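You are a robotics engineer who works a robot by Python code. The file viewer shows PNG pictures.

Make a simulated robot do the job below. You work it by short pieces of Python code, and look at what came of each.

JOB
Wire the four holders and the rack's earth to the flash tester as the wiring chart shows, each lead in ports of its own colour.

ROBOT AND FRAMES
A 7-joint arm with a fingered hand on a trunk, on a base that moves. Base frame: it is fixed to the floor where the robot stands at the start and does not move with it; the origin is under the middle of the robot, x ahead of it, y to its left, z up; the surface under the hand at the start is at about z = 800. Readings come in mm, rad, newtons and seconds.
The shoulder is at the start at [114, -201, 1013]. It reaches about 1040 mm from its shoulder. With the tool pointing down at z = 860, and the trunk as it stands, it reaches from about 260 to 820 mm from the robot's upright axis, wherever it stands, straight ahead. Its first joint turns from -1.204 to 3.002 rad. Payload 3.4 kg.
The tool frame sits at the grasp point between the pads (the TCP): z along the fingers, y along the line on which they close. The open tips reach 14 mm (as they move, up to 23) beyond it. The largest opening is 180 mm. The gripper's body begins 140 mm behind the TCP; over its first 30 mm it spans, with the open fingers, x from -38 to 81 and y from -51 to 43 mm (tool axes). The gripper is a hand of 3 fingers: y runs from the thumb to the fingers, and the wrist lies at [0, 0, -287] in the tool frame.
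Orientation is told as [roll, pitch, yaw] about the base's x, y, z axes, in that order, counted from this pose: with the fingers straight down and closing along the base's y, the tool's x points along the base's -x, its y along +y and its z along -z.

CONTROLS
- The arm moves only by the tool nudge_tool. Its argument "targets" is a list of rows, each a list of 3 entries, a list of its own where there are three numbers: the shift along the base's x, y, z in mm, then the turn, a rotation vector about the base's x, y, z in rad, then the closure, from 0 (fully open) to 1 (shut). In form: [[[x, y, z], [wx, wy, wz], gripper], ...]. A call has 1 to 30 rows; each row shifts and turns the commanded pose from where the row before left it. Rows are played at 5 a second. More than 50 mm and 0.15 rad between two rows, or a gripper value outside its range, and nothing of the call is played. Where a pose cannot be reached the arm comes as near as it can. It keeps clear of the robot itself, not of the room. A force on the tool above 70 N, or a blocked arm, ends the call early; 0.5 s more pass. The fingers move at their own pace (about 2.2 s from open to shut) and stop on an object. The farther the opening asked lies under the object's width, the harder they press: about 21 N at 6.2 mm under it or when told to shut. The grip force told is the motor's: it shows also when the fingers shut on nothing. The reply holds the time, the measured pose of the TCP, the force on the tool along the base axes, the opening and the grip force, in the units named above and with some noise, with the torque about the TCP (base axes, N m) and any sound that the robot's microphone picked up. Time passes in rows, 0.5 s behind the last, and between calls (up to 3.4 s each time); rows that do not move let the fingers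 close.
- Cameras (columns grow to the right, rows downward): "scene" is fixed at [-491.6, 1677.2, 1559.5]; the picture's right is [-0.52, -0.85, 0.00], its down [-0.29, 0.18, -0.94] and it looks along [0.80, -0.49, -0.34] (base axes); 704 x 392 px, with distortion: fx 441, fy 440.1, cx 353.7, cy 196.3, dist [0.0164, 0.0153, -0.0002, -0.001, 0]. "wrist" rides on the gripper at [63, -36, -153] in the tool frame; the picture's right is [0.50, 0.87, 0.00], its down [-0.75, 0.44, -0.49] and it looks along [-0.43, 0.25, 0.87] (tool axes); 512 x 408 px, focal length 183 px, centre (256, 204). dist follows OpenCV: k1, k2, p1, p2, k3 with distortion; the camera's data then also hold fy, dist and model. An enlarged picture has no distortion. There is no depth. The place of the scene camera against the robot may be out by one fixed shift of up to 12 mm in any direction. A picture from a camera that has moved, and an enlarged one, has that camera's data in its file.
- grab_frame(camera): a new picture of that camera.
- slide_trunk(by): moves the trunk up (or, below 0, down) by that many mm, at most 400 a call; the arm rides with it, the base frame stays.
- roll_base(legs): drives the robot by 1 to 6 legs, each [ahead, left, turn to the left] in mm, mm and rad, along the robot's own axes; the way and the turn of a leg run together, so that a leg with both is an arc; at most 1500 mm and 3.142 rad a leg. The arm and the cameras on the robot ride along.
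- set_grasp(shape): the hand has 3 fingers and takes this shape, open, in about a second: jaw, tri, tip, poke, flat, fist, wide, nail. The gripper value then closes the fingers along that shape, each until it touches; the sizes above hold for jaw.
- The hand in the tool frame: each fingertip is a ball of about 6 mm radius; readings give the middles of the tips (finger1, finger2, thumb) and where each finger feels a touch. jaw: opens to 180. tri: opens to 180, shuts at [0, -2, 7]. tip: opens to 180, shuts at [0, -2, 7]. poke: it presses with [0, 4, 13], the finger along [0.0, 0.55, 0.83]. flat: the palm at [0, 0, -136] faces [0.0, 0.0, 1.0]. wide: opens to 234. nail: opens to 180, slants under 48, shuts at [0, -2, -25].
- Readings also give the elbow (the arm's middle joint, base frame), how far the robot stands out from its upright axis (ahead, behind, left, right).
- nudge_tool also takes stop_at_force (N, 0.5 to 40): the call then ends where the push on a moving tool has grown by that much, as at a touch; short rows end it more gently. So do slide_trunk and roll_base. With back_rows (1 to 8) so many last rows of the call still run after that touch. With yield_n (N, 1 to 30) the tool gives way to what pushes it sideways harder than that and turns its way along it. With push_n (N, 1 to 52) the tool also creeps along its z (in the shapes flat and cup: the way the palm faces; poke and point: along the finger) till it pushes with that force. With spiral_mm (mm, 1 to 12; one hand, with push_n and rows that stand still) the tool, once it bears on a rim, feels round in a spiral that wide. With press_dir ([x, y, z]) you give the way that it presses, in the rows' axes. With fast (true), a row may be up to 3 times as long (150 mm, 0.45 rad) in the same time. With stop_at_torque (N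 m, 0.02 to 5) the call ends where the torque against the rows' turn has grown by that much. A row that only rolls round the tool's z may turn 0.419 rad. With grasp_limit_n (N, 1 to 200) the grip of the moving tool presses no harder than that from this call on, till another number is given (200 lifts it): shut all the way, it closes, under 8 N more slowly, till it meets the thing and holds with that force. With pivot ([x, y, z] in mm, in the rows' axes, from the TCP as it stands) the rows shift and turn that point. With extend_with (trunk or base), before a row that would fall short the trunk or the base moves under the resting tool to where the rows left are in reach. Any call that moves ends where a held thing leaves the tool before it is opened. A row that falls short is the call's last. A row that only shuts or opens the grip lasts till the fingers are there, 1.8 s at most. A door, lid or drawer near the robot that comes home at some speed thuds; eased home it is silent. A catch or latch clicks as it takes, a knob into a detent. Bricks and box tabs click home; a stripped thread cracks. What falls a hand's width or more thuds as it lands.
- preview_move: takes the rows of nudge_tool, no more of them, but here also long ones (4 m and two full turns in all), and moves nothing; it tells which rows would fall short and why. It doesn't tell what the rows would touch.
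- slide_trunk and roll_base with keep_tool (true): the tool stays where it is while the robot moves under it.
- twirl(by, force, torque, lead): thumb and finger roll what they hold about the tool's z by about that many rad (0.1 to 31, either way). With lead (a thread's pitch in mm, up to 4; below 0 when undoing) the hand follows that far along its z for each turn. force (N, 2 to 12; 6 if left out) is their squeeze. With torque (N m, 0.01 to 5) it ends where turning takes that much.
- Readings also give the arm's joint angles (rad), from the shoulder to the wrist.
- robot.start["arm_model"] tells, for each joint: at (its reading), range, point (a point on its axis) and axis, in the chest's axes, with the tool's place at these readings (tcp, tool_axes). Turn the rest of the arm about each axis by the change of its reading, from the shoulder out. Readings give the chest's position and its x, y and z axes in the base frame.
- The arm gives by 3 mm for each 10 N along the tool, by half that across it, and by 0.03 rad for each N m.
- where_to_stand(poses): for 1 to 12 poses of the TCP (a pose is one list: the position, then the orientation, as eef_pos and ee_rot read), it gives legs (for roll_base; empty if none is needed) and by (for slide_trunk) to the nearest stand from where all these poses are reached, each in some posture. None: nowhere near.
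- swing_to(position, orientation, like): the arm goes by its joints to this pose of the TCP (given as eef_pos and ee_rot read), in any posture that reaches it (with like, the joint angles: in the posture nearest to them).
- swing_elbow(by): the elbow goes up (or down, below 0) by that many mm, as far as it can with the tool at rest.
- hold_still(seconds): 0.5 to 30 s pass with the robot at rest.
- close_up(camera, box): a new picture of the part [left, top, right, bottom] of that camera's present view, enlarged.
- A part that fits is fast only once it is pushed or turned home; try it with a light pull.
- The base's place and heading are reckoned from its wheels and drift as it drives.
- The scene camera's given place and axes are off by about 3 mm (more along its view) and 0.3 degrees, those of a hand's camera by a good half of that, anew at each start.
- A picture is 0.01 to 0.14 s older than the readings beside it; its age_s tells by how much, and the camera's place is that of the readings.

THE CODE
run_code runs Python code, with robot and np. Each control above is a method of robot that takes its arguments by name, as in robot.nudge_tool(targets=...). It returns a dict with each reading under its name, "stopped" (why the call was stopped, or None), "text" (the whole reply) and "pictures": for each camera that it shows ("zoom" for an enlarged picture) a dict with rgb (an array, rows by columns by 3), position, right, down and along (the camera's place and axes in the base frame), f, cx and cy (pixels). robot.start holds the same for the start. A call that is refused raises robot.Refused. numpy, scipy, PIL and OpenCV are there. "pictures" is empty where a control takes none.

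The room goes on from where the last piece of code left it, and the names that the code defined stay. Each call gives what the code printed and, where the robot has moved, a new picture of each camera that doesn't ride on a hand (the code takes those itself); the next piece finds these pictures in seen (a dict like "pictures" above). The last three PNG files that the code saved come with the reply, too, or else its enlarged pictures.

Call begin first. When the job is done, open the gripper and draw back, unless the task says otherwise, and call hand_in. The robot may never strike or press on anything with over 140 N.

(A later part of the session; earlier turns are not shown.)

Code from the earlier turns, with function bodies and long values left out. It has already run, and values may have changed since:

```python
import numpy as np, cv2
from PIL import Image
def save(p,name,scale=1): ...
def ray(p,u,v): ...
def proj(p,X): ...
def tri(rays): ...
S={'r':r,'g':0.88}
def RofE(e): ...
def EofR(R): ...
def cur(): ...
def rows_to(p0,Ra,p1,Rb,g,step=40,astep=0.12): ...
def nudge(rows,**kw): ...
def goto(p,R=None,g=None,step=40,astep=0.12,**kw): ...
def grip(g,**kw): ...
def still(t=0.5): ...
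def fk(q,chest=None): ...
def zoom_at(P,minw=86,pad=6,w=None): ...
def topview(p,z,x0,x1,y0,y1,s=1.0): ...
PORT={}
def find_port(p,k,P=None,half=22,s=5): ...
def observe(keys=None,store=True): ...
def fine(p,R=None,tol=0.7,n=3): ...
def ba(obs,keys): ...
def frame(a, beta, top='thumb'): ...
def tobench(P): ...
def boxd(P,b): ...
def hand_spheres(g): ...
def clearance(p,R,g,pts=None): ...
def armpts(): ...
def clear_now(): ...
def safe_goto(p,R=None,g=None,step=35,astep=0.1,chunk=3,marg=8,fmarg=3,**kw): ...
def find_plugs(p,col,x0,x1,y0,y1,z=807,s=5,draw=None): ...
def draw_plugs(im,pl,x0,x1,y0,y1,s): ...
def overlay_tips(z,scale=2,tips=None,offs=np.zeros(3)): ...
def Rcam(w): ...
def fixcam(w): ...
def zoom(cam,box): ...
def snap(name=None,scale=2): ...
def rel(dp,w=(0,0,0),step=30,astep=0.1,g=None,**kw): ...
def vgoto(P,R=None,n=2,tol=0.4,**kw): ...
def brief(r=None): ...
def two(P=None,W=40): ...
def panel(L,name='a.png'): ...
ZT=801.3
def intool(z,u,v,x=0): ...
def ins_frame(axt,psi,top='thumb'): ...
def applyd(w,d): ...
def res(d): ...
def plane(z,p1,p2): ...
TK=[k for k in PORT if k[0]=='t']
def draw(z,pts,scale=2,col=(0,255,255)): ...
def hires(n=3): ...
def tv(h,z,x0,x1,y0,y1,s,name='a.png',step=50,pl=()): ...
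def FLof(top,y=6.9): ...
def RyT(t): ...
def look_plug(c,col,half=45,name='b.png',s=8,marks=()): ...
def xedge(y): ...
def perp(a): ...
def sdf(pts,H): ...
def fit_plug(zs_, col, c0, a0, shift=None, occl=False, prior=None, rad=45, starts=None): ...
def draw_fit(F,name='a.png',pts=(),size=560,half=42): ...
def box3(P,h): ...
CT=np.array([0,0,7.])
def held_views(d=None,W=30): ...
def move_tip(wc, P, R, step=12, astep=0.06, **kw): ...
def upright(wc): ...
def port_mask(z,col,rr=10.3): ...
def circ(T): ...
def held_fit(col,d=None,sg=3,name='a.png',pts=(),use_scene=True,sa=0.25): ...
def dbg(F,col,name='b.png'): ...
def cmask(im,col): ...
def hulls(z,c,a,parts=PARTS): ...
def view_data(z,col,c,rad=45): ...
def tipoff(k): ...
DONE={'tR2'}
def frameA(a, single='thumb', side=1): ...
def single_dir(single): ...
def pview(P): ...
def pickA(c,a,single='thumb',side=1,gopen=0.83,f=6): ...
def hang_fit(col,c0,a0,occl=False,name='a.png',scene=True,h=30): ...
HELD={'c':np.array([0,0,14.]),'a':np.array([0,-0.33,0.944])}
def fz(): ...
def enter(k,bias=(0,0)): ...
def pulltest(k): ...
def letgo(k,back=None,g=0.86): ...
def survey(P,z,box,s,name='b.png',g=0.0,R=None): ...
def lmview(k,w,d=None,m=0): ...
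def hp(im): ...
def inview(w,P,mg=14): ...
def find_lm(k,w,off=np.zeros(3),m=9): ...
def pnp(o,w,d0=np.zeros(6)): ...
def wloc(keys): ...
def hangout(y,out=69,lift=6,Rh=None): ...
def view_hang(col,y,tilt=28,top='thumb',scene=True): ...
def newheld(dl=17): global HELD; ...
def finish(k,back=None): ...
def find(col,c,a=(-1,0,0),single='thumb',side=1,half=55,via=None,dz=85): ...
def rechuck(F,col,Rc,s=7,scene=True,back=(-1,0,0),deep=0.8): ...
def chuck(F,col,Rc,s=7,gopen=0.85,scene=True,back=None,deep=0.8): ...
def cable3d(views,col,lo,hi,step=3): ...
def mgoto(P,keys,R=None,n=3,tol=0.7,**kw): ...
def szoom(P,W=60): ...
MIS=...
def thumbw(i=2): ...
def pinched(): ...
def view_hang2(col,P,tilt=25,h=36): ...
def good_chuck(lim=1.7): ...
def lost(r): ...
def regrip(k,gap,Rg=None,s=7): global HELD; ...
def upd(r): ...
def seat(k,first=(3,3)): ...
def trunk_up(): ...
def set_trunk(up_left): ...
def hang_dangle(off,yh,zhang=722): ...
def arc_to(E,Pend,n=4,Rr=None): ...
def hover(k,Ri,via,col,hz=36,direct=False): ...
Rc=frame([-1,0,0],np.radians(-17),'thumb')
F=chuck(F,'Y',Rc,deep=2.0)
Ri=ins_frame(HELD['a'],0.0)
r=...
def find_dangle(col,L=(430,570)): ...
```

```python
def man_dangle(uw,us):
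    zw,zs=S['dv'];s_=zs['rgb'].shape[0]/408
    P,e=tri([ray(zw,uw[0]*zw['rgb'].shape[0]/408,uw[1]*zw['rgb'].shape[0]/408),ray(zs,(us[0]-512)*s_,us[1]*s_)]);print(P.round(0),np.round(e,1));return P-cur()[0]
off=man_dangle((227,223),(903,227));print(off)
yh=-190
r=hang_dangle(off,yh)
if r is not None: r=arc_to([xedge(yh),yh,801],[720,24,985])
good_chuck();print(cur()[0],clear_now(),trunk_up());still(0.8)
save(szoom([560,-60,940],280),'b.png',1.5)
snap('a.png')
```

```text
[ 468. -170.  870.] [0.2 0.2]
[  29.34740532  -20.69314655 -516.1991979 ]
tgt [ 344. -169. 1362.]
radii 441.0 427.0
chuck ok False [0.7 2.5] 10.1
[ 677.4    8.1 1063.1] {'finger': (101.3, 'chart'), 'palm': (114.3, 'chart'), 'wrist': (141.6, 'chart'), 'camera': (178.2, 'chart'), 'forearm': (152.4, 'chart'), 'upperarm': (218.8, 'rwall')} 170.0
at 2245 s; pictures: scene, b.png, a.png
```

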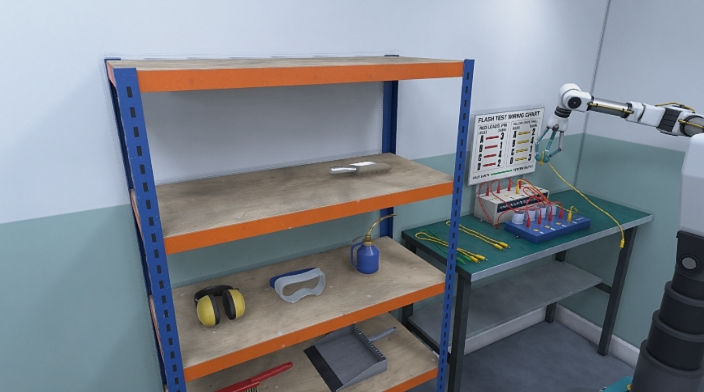

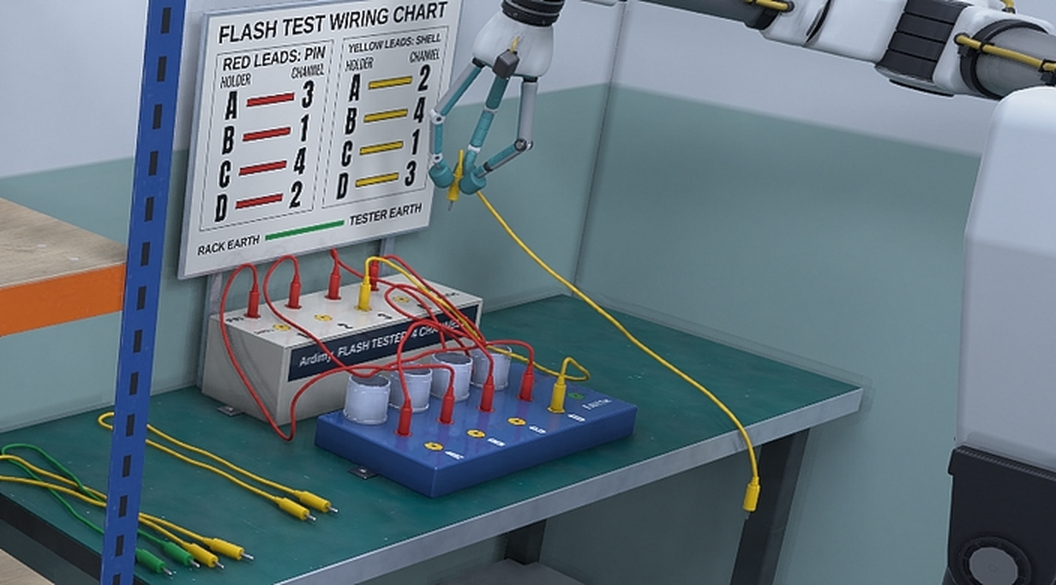

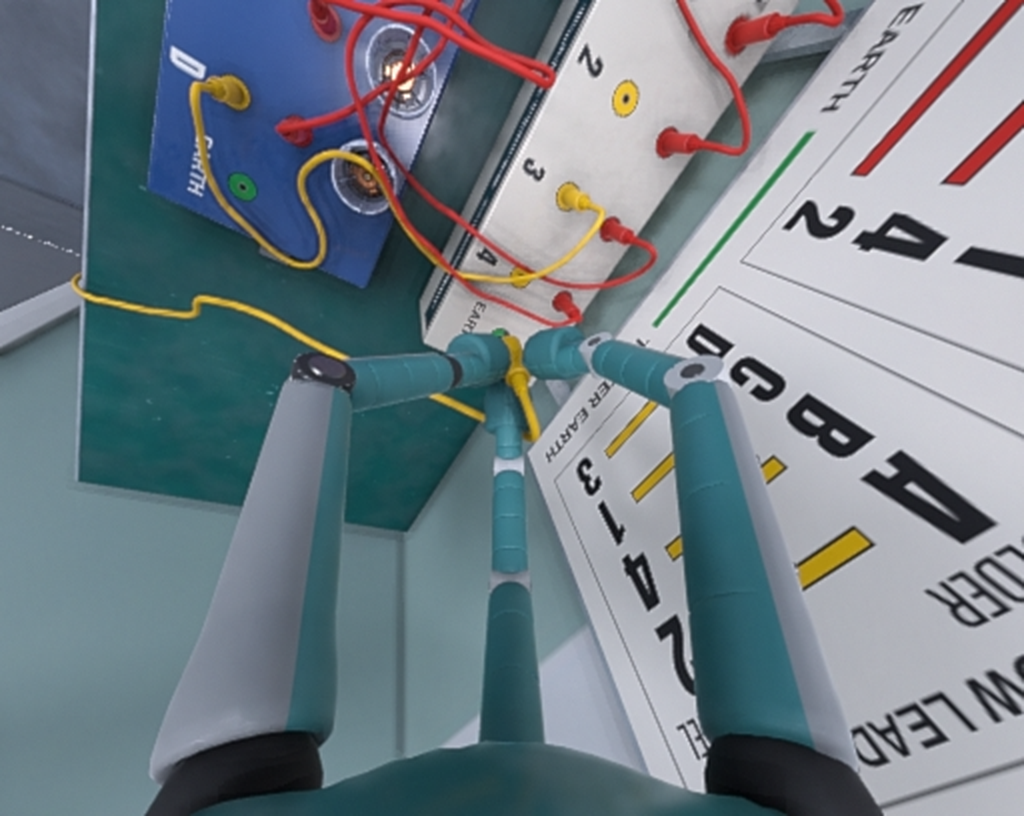

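```python
DONE.add('tY4')   # only keeps the half-covered port out of the landmarks
F=hover('tY4',Ri,[],'Y',hz=58);print(S['o'].keys());good_chuck()
```

```text
time: 2248.5 | eef_pos: [718.4, 23.6, 1002.9] | ee_rot: [0.265, 0.003, -1.565] | force: [-0.2, 0.3, -0.3] | mean force: [-0.05, 0.11, -0.23] | torque: [0.02, -0.01, -0.01] | width: 10.5 | grip_force: 13.7 | fingertips: [[9.6, 7.3, 7.0], [-9.3, 3.3, 7.4], [-0.2, -7.5, 6.1]] | touch: [[5.8, 5.5, 6.3], [-4.8, 2.7, 5.8], [0.2, -3.4, 5.9]]
{'finger': (60.5, 'chart'), 'palm': (74.0, 'chart'), 'wrist': (87.1, 'chart'), 'camera': (138.3, 'chart'), 'forearm': (99.0, 'chart'), 'upperarm': (251.5, 'rwall')}
[ 0.045 -2.629 -0.518  0.    -0.     0.   ] (3, 0.06)
held c [ 2.27 -0.07 13.88] a [ 0.098 -0.228  0.969] tip [ 5.13 -6.69 41.97] circ [0.7 2.5] world a [ 0.031  0.099 -0.995] sh [ 0.63 -0.51 -0.11] [(187, 523), (163, 328)]
tip-port [ 2.   4.1 58.7]
dict_keys(['tY2', 'tL3', 'tL4'])
chuck ok False [0.7 2.5] 10.1
at 2249 s; pictures: scene, a.png, b.png
```

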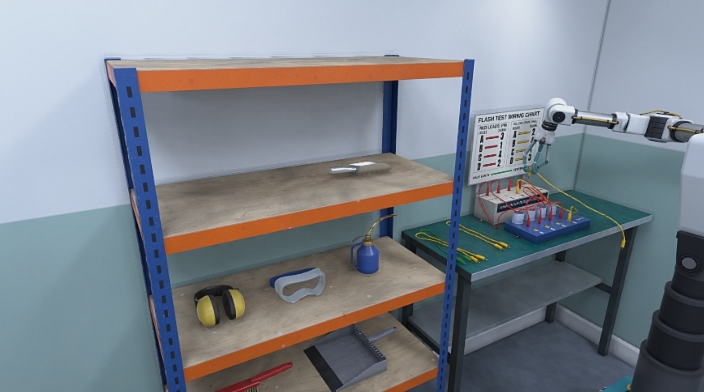

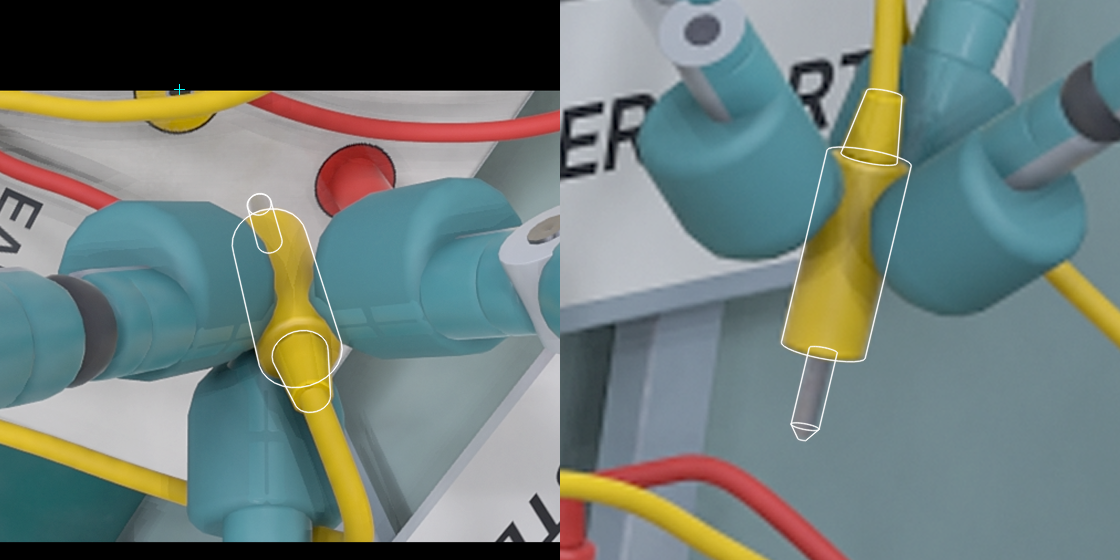

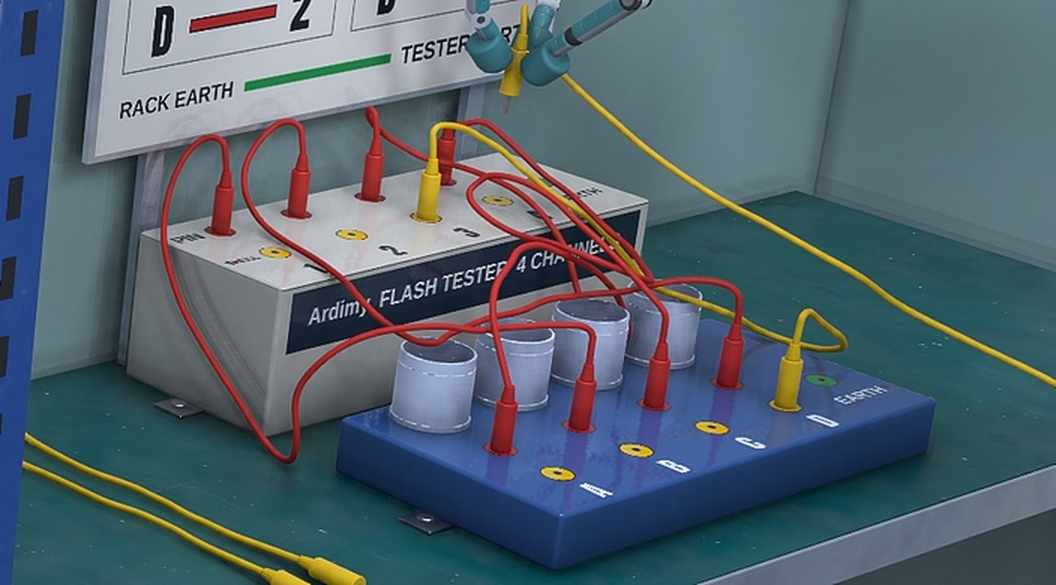

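```python
k='tY4'
e,wc,d,q=tipoff(k)
move_tip(wc,PORT[k]+[0,0,48],upright(wc),stop_at_force=3);still(0.5)
e,wc,d,q=tipoff(k);print(e.round(1),q)
rel(-e+[0,0,8],step=5,stop_at_force=2);still(0.5)
e,wc,d,q=tipoff(k);print(e.round(1),q,S['o'].keys());brief();good_chuck()
panel([two(PORT[k]+[0,0,20],36)],'a.png');snap('b.png')
```

```text
[-0.4 -0.3 48.3] (3, 0.14)
[-0.3 -1.   6.9] (2, 0.08) dict_keys(['tY2', 'tL3'])
time: 2252.8 | eef_pos: [715.8, 23.5, 953.1] | ee_rot: [0.234, -0.103, -1.565] | force: [0.9, 0.0, -0.7] | mean force: [0.03, 0.04, -0.03] | torque: [-0.02, 0.02, 0.01] | width: 10.5 | grip_force: 13.3 | fingertips: [[9.6, 7.3, 7.0], [-9.3, 3.3, 7.4], [-0.2, -7.5, 6.1]] | touch: [[5.3, 4.7, 6.5], [-4.9, 1.5, 6.4], [-0.2, -3.8, 6.2]]
chuck ok False [0.7 2.5] 10.1
at 2253 s; pictures: scene, a.png, b.png
```

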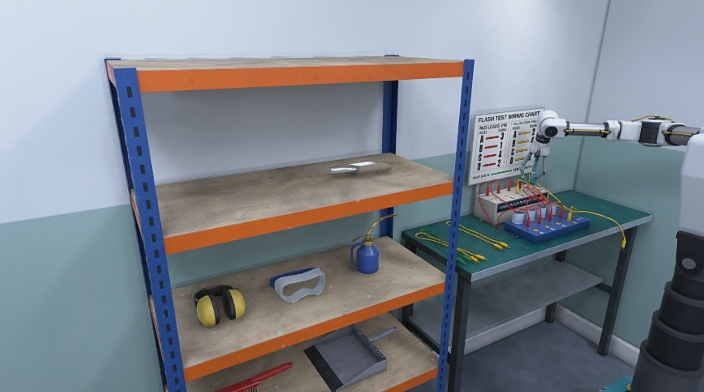

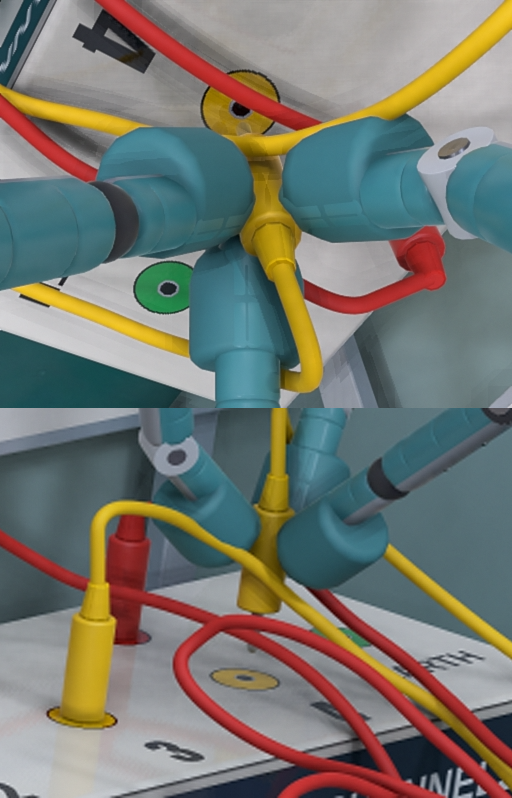

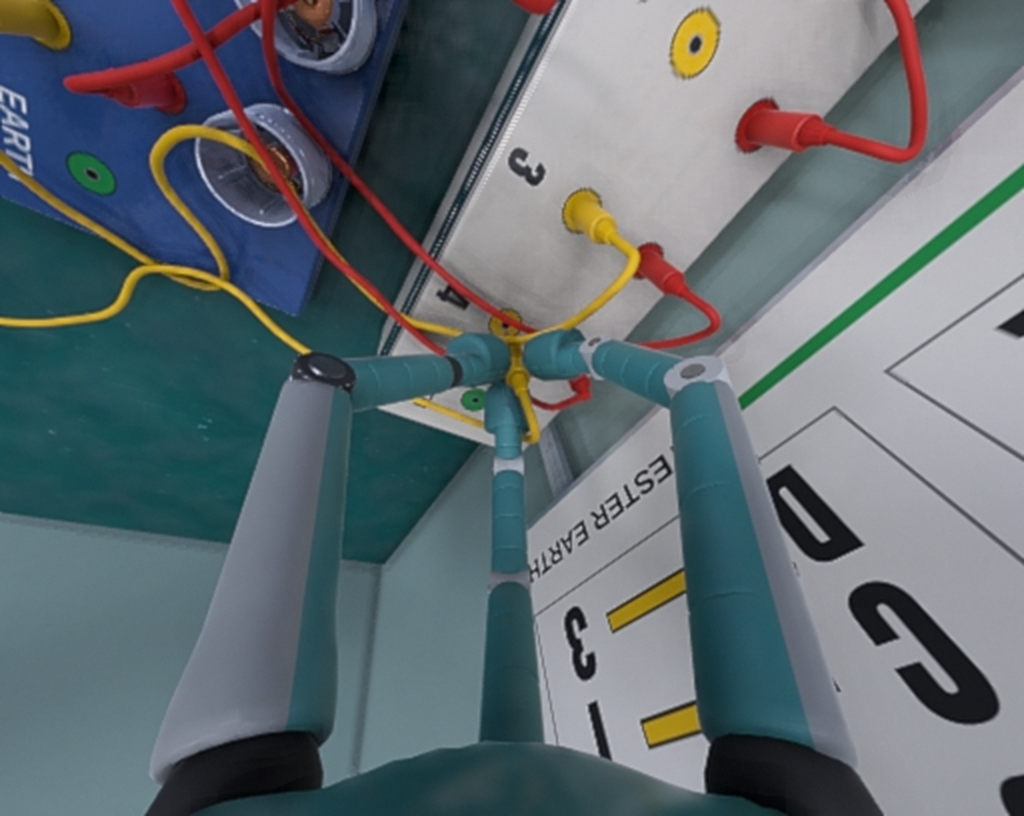

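```python
ok=finish('tY4');print(clear_now())
```

```text
hover [-0.1  -0.31  3.43] (3, 0.13) tilt 0.1
STOP: stopped in row 10: the force on the tool changed by as much as was ask
enter [-0.29  0.17 -5.72] (2, 0.05) f -0.58
STOP: stopped in row 2: the held thing left the tool; the commanded pose is 
LOST [(-6.3, 3.5, 3.5)]
{'finger': (26.1, 'tester'), 'palm': (72.0, 'chart'), 'wrist': (80.4, 'chart'), 'camera': (136.8, 'chart'), 'forearm': (92.2, 'chart'), 'upperarm': (272.2, 'rwall')}
at 2262 s; pictures: scene, a.png
```

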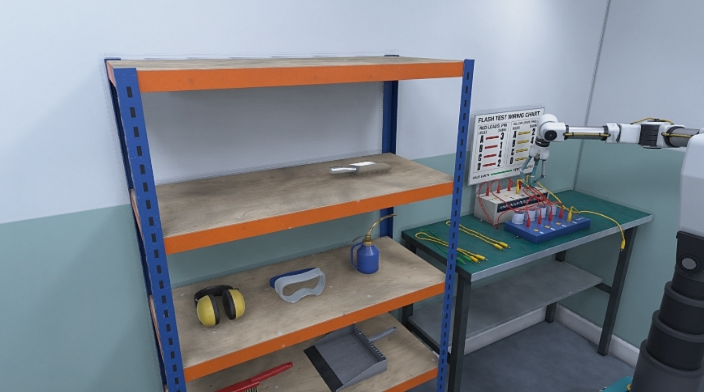

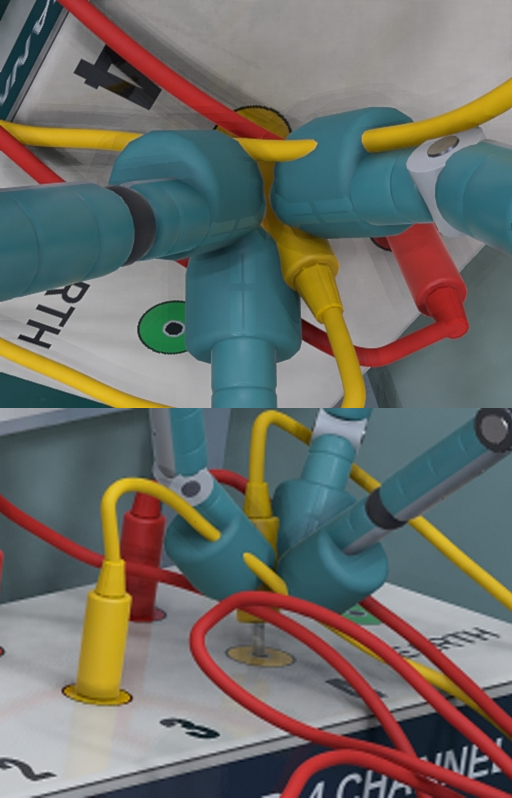

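```python
brief(still(0.5))
grip(0.92);grip(0.84);still(0.6);brief()
L=[two(PORT[k]+[0,0,20],36)]
panel(L,'a.png')
wc,d,q=wloc(TK);print(wc['tcp']-PORT[k],q)
F=fit_plug([applyd(zoom_at(box3(PORT[k]+[0,0,24],26)),d),szoom(PORT[k]+[0,0,24],36)],'Y',PORT[k]+[2,0,24],[-0.1,0,-1],shift=[0.01,0.5],occl=True,rad=14)
print(F['c']-PORT[k],F['a'],F['c']+29*F['a']-PORT[k]);draw_fit(F,'b.png',[PORT[k]])
```

```text
time: 2263.1 | eef_pos: [716.4, 24.5, 937.5] | ee_rot: [0.234, -0.103, -1.565] | force: [-1.2, -0.6, 1.1] | mean force: [-1.56, -0.36, 0.71] | torque: [0.05, -0.01, 0.01] | width: 0.1 | grip_force: 14.3 | fingertips: [[7.0, 4.0, 5.6], [-7.5, 2.0, 8.0], [0.5, 1.0, 5.9]]
time: 2266.1 | eef_pos: [716.8, 24.4, 937.1] | ee_rot: [0.234, -0.103, -1.565] | force: [-0.2, -1.3, 1.0] | mean force: [-0.41, -0.79, -0.23] | torque: [0.01, 0.01, -0.01] | width: 29.3 | grip_force: 0.0 | fingertips: [[17.9, 10.5, 6.7], [-18.4, 9.7, 6.9], [0.3, -20.2, 7.2]]
[-3.68251188 -0.49276798 34.88784636] (4, 0.22)
[ 5.94201138 -3.72667149 24.94869643] [-0.20937128  0.14563287 -0.96693057] [-0.12975584  0.49668168 -3.09229019]
at 2267 s; pictures: scene, a.png, b.png
```

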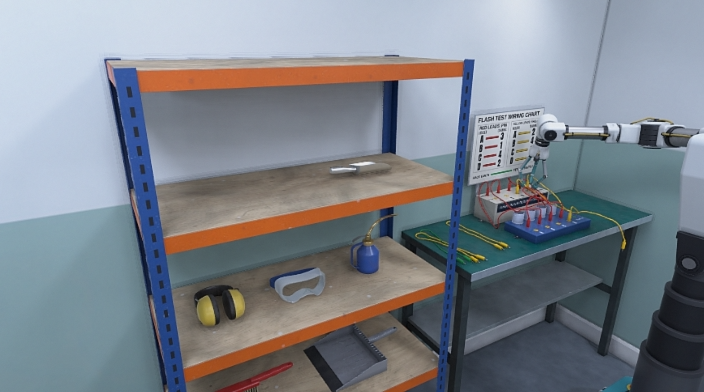

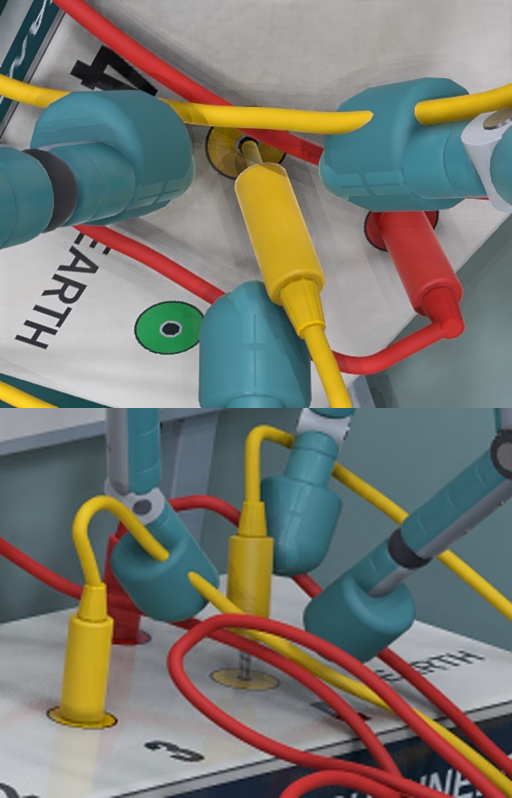

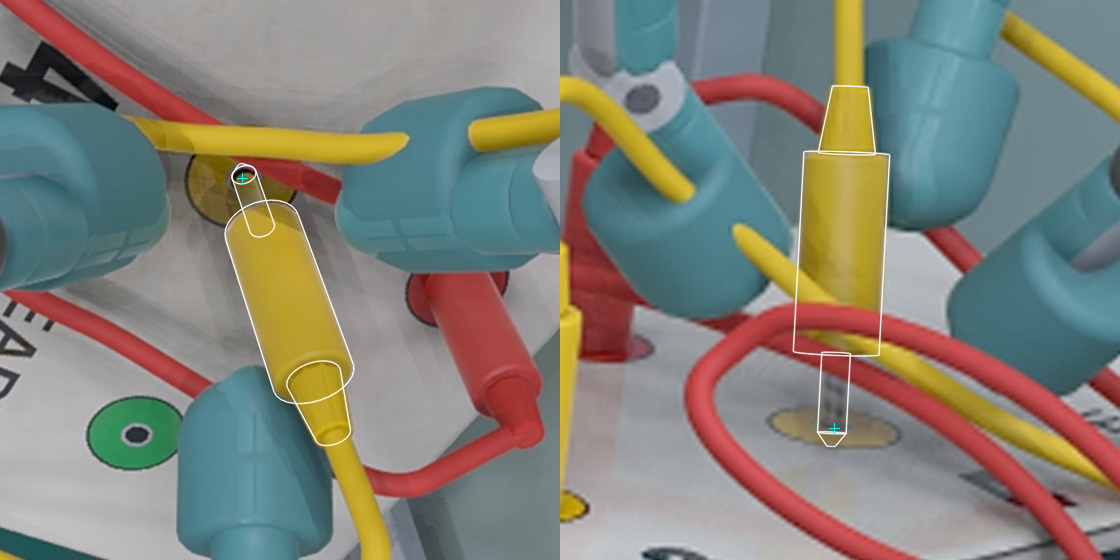

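```python
newheld(14);Rg=ins_frame(HELD['a'],0.0)
Cp=F['c']-F['a']*5;Pg=Cp-Rg@np.array([0,0,7.])
wc=mgoto(Pg,TK,Rg,n=3,tol=0.7,step=2.5,astep=0.03,stop_at_force=2)
rel([0,0,0],g=0.89);rel([0,0,0],g=0.925);still(0.5);brief()
L=[two(PORT[k]+[0,0,20],36)]
Cp=PORT[k]+[0,0,30];Pg=Cp-Rg@np.array([0,-0.3,7.])
wc=mgoto(Pg,TK,Rg,n=4,tol=0.6,step=1.5,stop_at_force=2);still(0.5);brief()
L.append(two(PORT[k]+[0,0,20],36));panel(L,'a.png')
```

```text
mgoto [ 1.3  0.1 -0.8] (3, 0.3)
time: 2276.8 | eef_pos: [727.3, 20.2, 937.0] | ee_rot: [0.246, -0.004, -1.572] | force: [1.0, -0.2, 0.0] | mean force: [0.02, 0.14, 0.14] | torque: [-0.03, -0.01, 0.02] | width: 13.1 | grip_force: 0.0 | fingertips: [[10.7, 6.7, 7.5], [-11.1, 7.0, 7.5], [0.2, -13.0, 7.0]]
mgoto [ 0.1 -0.2  0.1] (4, 0.09)
time: 2279.2 | eef_pos: [718.6, 24.5, 940.3] | ee_rot: [0.246, -0.004, -1.572] | force: [0.3, -0.8, 0.5] | mean force: [-0.06, 0.26, 0.01] | torque: [0.0, 0.01, -0.02] | width: 13.1 | grip_force: 0.1 | fingertips: [[10.7, 6.7, 7.5], [-11.1, 7.0, 7.5], [0.2, -13.0, 7.0]]
at 2279 s; pictures: scene, a.png
```

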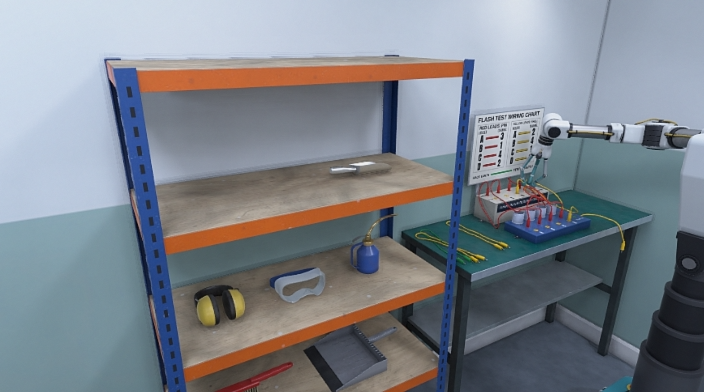

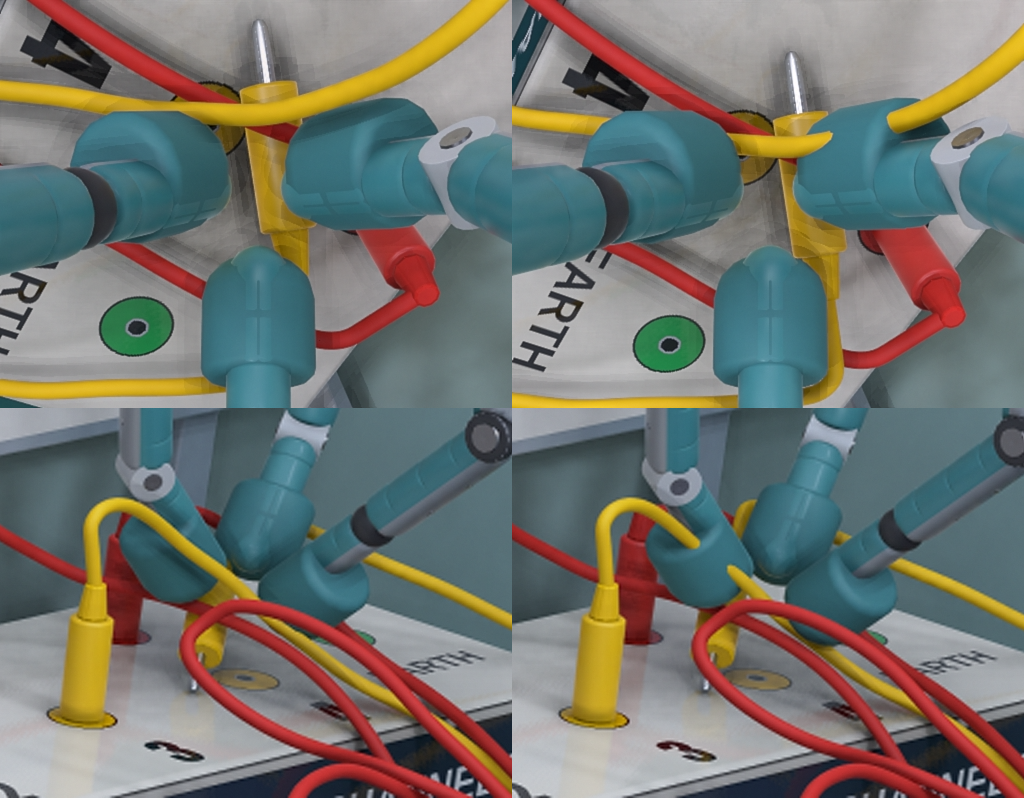

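```python
MIS.append('yellow plug squeezed out at tY4, toppled onto tester top')
r=rel([0,0,25],step=5,stop_at_force=2);r=rel([-10,0,60],step=10,stop_at_force=2)
h=survey([690,-40,1070],907,(620,820,-100,130),4,'a.png',g=0.0,R=frame([-1,0,0],np.radians(-12),'thumb'))
save(szoom([600,-40,860],160),'b.png',1.5)
```

```text
at 2285 s; pictures: scene, a.png, b.png
```

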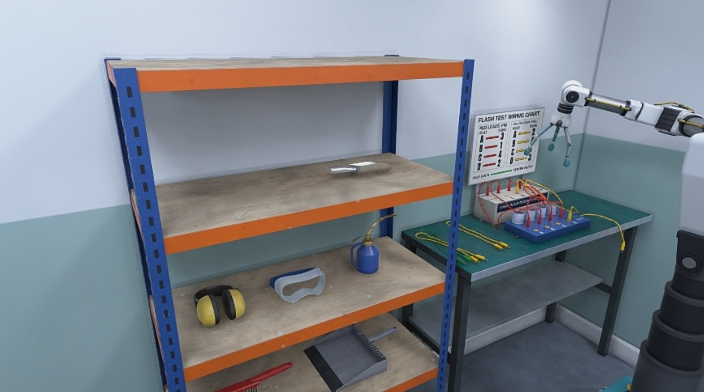

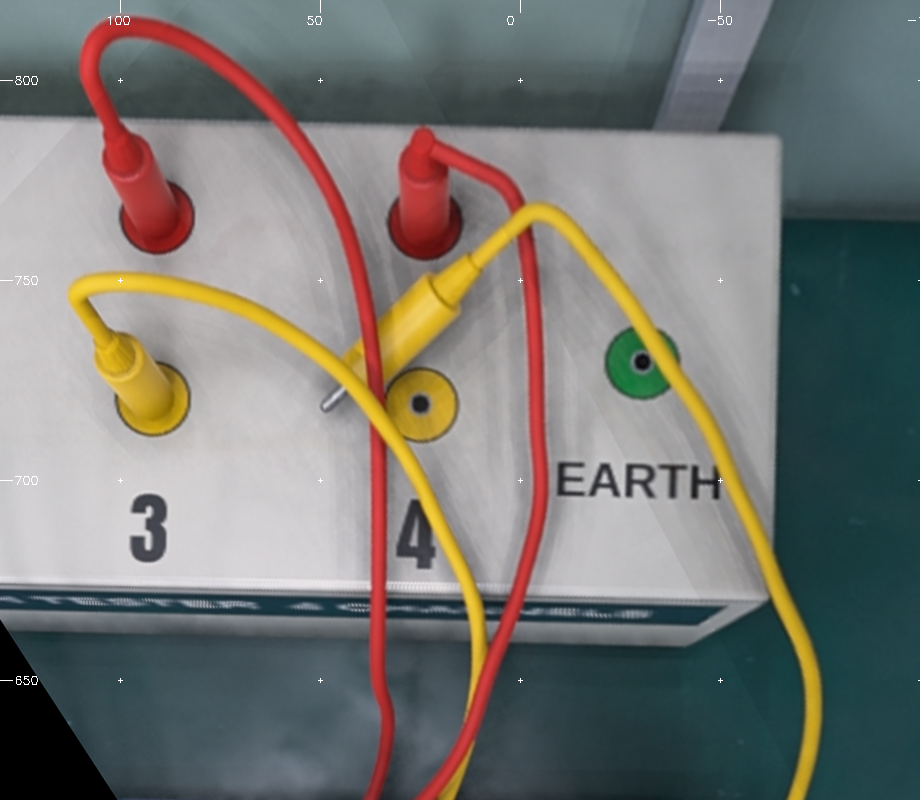

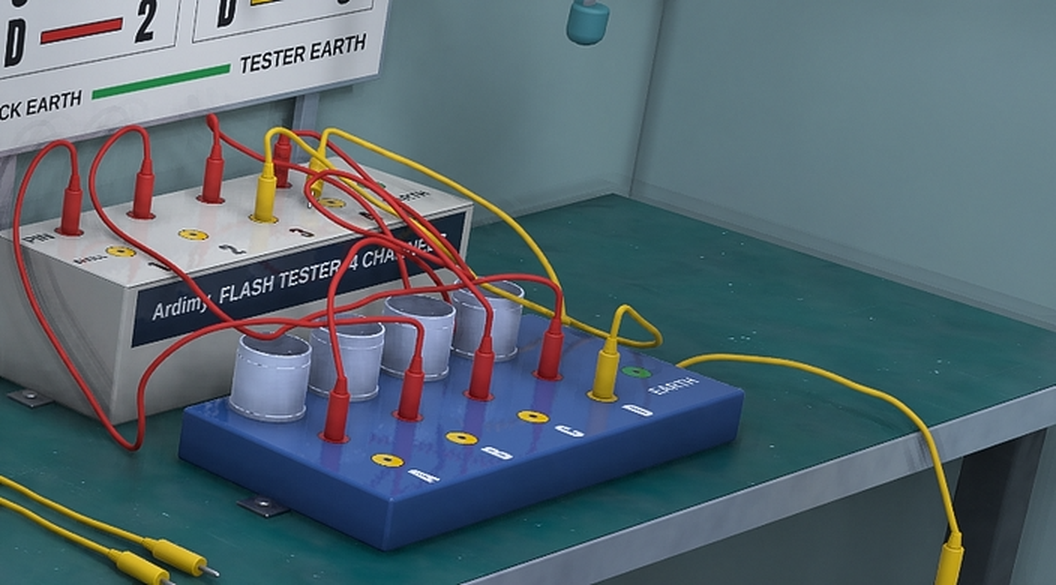

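```python
Rv=frame([-1,0,0],np.radians(-17),'thumb')
for P_ in [[520,-120,1040],[400,-170,950],[335,-175,850]]:
    r=safe_goto(P_,Rv,g=0.6)
    if r is None: break
if r is not None:
    F=view_hang2('Y',[380,-178,712])
```

```text
{'finger': (37.9, 'table'), 'palm': (134.8, 'table'), 'wrist': (208.5, 'rwall'), 'camera': (175.5, 'table'), 'forearm': (53.0, 'rwall'), 'upperarm': (60.0, 'rwall')} [0.967, 1.696, -1.874, 2.286, 0.349, -0.637, 1.244]
hang [ 372.8 -188.6  710.5] [-0.013 -0.002 -1.   ] [ 1.3 -4.5 -0.1] [(186, 256), (323, 408)]
at 2298 s; pictures: scene, a.png
```

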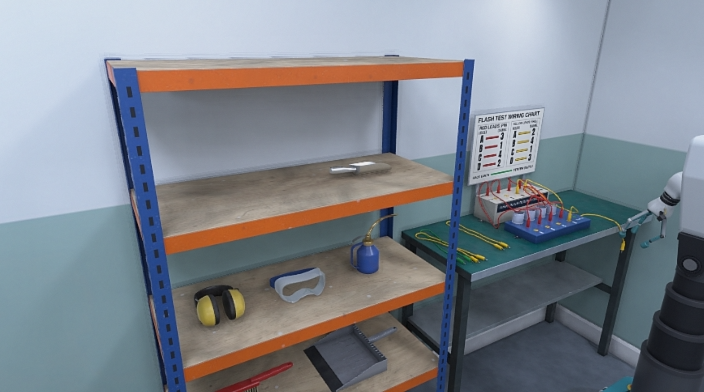

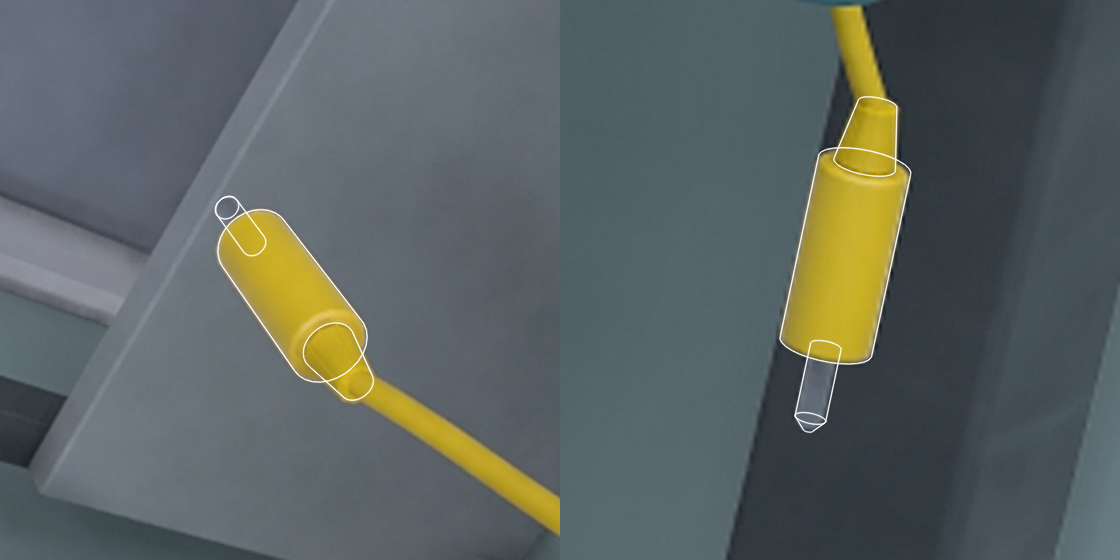

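```python
Rc=frame([-1,0,0],np.radians(-30),'thumb')
def rep(tag):
    r=S['r'];T=np.array(r['fingertips']);cc=circ(T);print(tag,'circ',cc.round(1),'r',np.linalg.norm(T[0,:2]-cc).round(1),'w',r['width'],'F',r['grip_force'],T[:,:2].tolist())
C=F['c']-F['a']*7;Pg=C-Rc@CT
r=safe_goto(Pg+[-36,0,16],Rc,g=0.85,step=20);vgoto(Pg+[-24,0,5],Rc,n=1,step=10);still(0.8)
F=hang_fit('Y',F['c'],F['a'],occl=True,name=None);Pg=F['c']-F['a']*7-Rc@CT
vgoto(Pg+[-12,0,1],Rc,n=2,step=10);vgoto(Pg,Rc,n=4,tol=0.7,step=2.5)
for gc in (0.955,0.968,0.98,1.0):
    grip(0.86);still(1.0)
    S['g']=gc
    upd(robot.nudge_tool(targets=[[[0,0,0],[0,0,0],gc]]*3,grasp_limit_n=14));rep(gc)
    still(2);rep('  +2s');still(4);rep('  +6s')
panel([two()],'a.png')
```

```text
hang [ 372.9 -188.4  712.6] [-0.012 -0.004 -1.   ] [ 1.1 -2.7 -0.1] [(211, 354), (116, 166)]
0.955 circ [0.  1.8] r 9.5 w 11.2 F 11.3 [[9.0, 4.8], [-8.9, 5.0], [-0.5, -7.7]]
  +2s circ [-0.1  1.8] r 9.5 w 11.7 F 11.9 [[9.0, 4.8], [-9.3, 4.3], [-0.5, -7.7]]
  +6s circ [-0.1  1.8] r 9.5 w 10.3 F 8.1 [[8.6, 5.6], [-8.9, 5.5], [-0.5, -7.7]]
0.968 circ [-0.9  2.8] r 8.2 w 4.8 F 1.3 [[7.2, 3.7], [-9.0, 4.1], [0.8, -5.2]]
  +2s circ [0.  0.3] r 9.4 w 6.4 F 0.1 [[8.5, 4.4], [-8.2, 4.9], [-0.3, -9.1]]
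  +6s circ [-0.4  0. ] r 9.1 w 6.4 F 0.1 [[7.6, 4.4], [-8.2, 4.9], [-0.3, -9.1]]
0.98 circ [0.2 0.3] r 7.4 w 5.4 F 5.6 [[6.9, 3.5], [-5.8, 4.7], [0.1, -7.1]]
  +2s circ [0.8 1.2] r 8.3 w 2.7 F 0.8 [[8.3, 4.7], [-7.0, 4.0], [0.1, -7.1]]
  +6s circ [0.6 0.8] r 8.6 w 2.6 F 0.3 [[8.3, 4.7], [-7.1, 4.5], [0.5, -7.8]]
1.0 circ [ 1.1 -0.1] r 6.2 w 0.0 F 13.6 [[6.9, 2.0], [-5.0, 1.2], [0.1, -6.2]]
  +2s circ [ 1.1 -0.1] r 6.2 w 0.0 F 14.3 [[6.9, 2.0], [-5.0, 1.2], [0.1, -6.2]]
  +6s circ [ 1.1 -0.1] r 6.2 w 0.0 F 13.9 [[6.9, 2.0], [-5.0, 1.2], [0.1, -6.2]]
at 2346 s; pictures: scene, a.png
```

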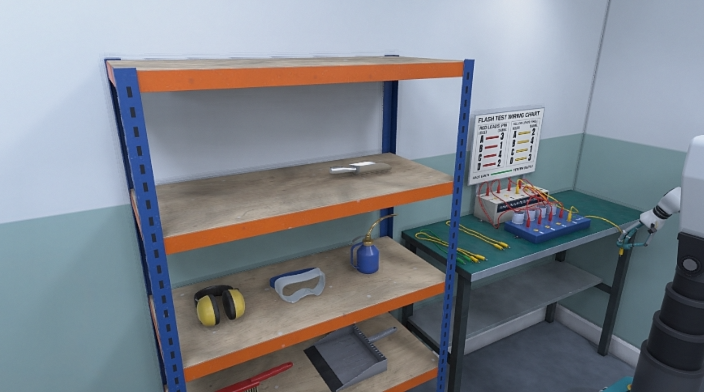

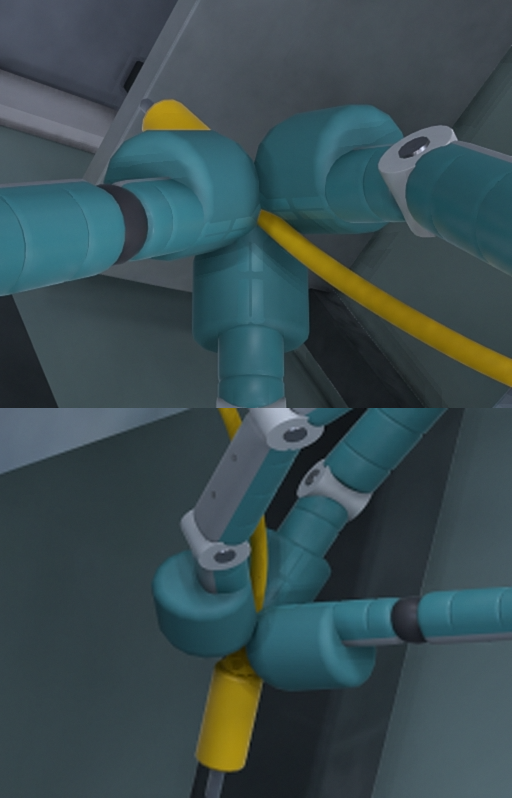

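```python
def rechuck(F,col,Rc,s=7,scene=True,back=(-1,0,0),deep=0.8,force=None):
    force=force or S.get('force',14)
    grip(0.85);still(0.8)
    F=hang_fit(col,F['c'],F['a'],occl=True,scene=scene,name=None)
    C=F['c']-F['a']*s;Pg=C-Rc@CT-np.array(back)*deep
    w=vgoto(Pg,Rc,n=7,tol=0.8,step=2,stop_at_force=1.5);print('at',(w['tcp']-Pg).round(1))
    S['g']=1.0
    r=upd(robot.nudge_tool(targets=[[[0,0,0],[0,0,0],1.0]]*3,grasp_limit_n=min(force,6)));rep(' 6N')
    r=upd(robot.nudge_tool(targets=[[[0,0,0],[0,0,0],1.0]]*4,grasp_limit_n=force));rep(' %gN'%force)
    return F
grip(0.85);still(1.0)
F=hang_fit('Y',F['c']+[0,0,-17],F['a'],occl=True)
for dp in (4.0,1.5,-1.0):
    print('deep',dp);F=rechuck(F,'Y',Rc,s=6,deep=dp,force=9);still(4);rep('  +4s')
panel([two()],'b.png')
```

```text
hang [ 362.7 -171.   682. ] [-0.178 -0.053 -0.983] [ 1.  -4.  -0.1] [(253, 372), (328, 476)]
deep 4.0
hang [ 362.8 -171.1  681.7] [-0.181 -0.045 -0.982] [ 1.1 -4.1 -0.1] [(233, 317), (331, 419)]
at [0.1 0.4 0.6]
STOP: stopped in row 3: the held thing left the tool; the commanded pose is 
 6N circ [0.1 2.7] r 7.0 w 0.0 F 3.6 [[7.1, 3.3], [-6.7, 4.1], [-0.6, -4.2]]
 9N circ [0.4 1.8] r 4.8 w 0.0 F 9.1 [[4.7, 3.9], [-3.7, 4.3], [-0.8, -2.8]]
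  +4s circ [0.4 1.8] r 4.8 w 0.0 F 8.6 [[4.7, 3.9], [-3.7, 4.3], [-0.8, -2.8]]
deep 1.5
hang [ 376.3 -164.7  676.4] [-0.115 -0.018 -0.993] [ 0.8 -3.9 -0.1] [(204, 312), (207, 320)]
at [-0.6  0.1 -1.5]
 6N circ [ 1.6 -0.2] r 10.1 w 9.2 F 5.3 [[10.2, 5.0], [-7.8, 3.5], [0.0, -10.2]]
 9N circ [1.1 1.3] r 9.8 w 10.3 F 9.3 [[9.6, 6.1], [-8.2, 4.3], [-0.2, -8.4]]
  +4s circ [1.2 0.8] r 10.0 w 9.6 F 9.3 [[9.6, 6.2], [-8.2, 4.3], [-0.3, -9.1]]
deep -1.0
hang [ 375.1 -162.2  675.5] [-0.114 -0.012 -0.993] [ 1.6 -3.1 -0.2] [(214, 336), (309, 410)]
at [ 0.5 -0.4 -0.4]
 6N circ [ 0.8 -0.1] r 10.4 w 11.0 F 6.2 [[9.7, 5.3], [-8.7, 4.2], [-0.4, -10.5]]
 9N circ [1.  1.2] r 10.1 w 10.2 F 8.8 [[10.3, 5.2], [-8.4, 4.8], [0.1, -8.8]]
  +4s circ [1.1 1.8] r 10.0 w 11.7 F 8.9 [[10.1, 6.1], [-8.4, 4.8], [0.8, -8.2]]
at 2392 s; pictures: scene, a.png, b.png
```

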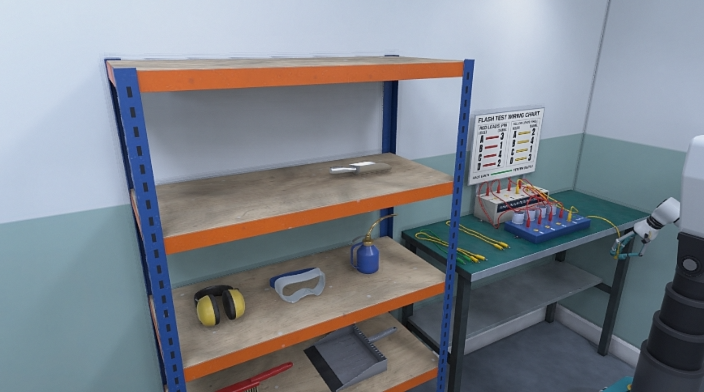

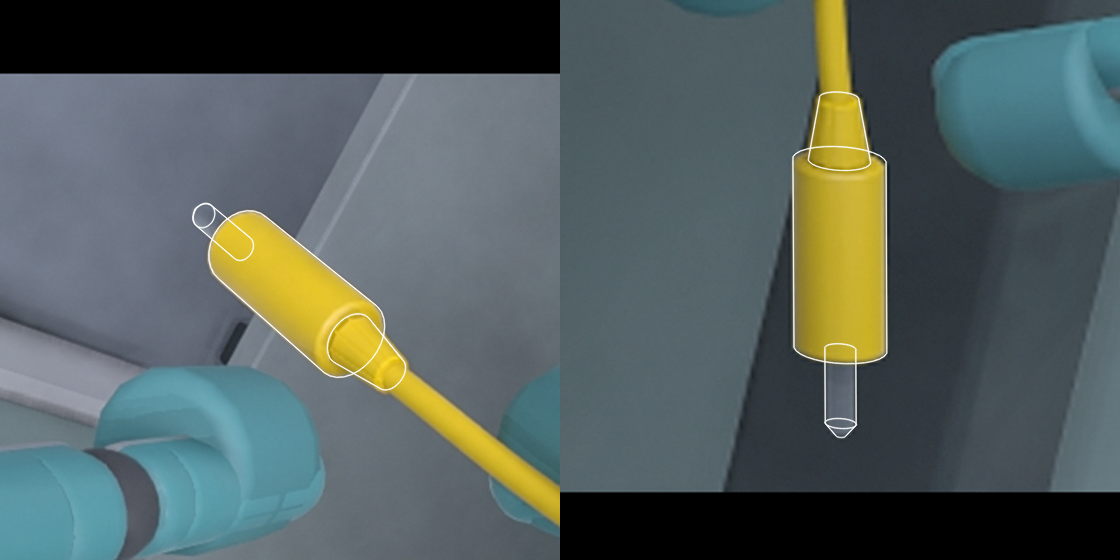

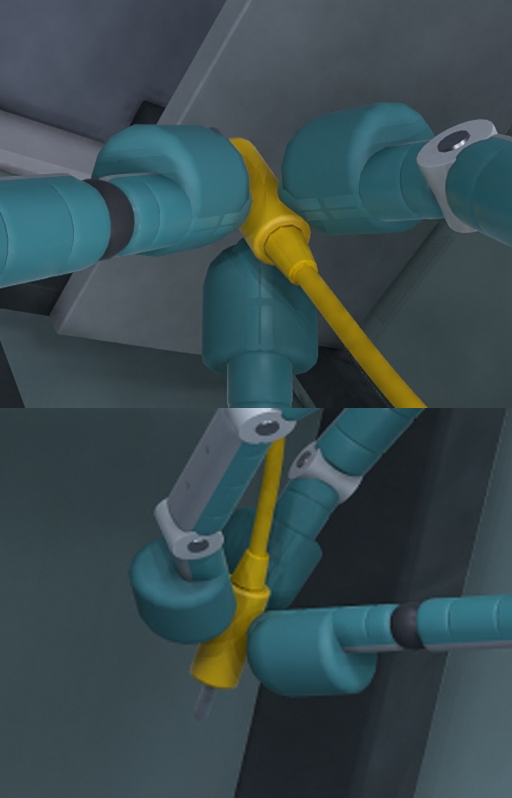

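```python
S['force']=7
def seat(k,first=(3,3)):
    log=[];S['heard']=[];lim=S['force']
    for i in range(18):
        r=rel([0,0,-(first[i] if i<len(first) else 2)],step=1,stop_at_force=9)
        if lost(r): print('LOST',log);return False
        f=fz();e,wc,d,q=tipoff(k);cc=circ(S['r']['fingertips']);log.append((round(float(e[2]),1),round(f,1),round(float(cc[1]),1)))
        if lost(S['r']): print('LOST',log);return False
        snapped=any('snap' in h for h in S['heard'])
        if np.hypot(*S['r']['mean force'][:2])>7 or np.hypot(*e[:2])>2.5: print('SIDE');break
        if (snapped and f>9) or f>21 or e[2]<-22: break
        want=min(13,max(lim,0.8*f+3)) if e[2]<-8.5 else lim
        if not snapped and want>lim+1.5 and cc[1]<2.6:
            lim=want;upd(robot.nudge_tool(targets=[[[0,0,0],[0,0,0],1.0]]*2,grasp_limit_n=float(lim)));log.append(round(lim,1))
    print('seat',log,e.round(1));brief()
    return any('snap' in h for h in S['heard'])
F=rechuck(F,'Y',Rc,s=6,deep=0.8);still(3);rep('  +3s');good_chuck()
panel([two()],'a.png');save(szoom([600,-40,860],160),'b.png',1.5)
```

```text
hang [ 374.5 -161.5  674.5] [-0.114 -0.003 -0.993] [ 1.3 -2.6 -0.2] [(202, 332), (311, 412)]
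at [-0.2 -0.  -0.6]
 6N circ [0.5 0.2] r 11.4 w 10.6 F 6.4 [[11.0, 4.6], [-10.0, 4.7], [-0.1, -11.2]]
 7N circ [0.4 1.9] r 10.8 w 11.5 F 6.9 [[10.5, 5.8], [-10.0, 4.7], [0.1, -8.9]]
  +3s circ [0.4 1.9] r 10.8 w 10.3 F 6.9 [[10.5, 5.8], [-9.3, 6.6], [0.1, -8.9]]
chuck ok False [0.4 1.9] 10.8
at 2401 s; pictures: scene, a.png, b.png
```

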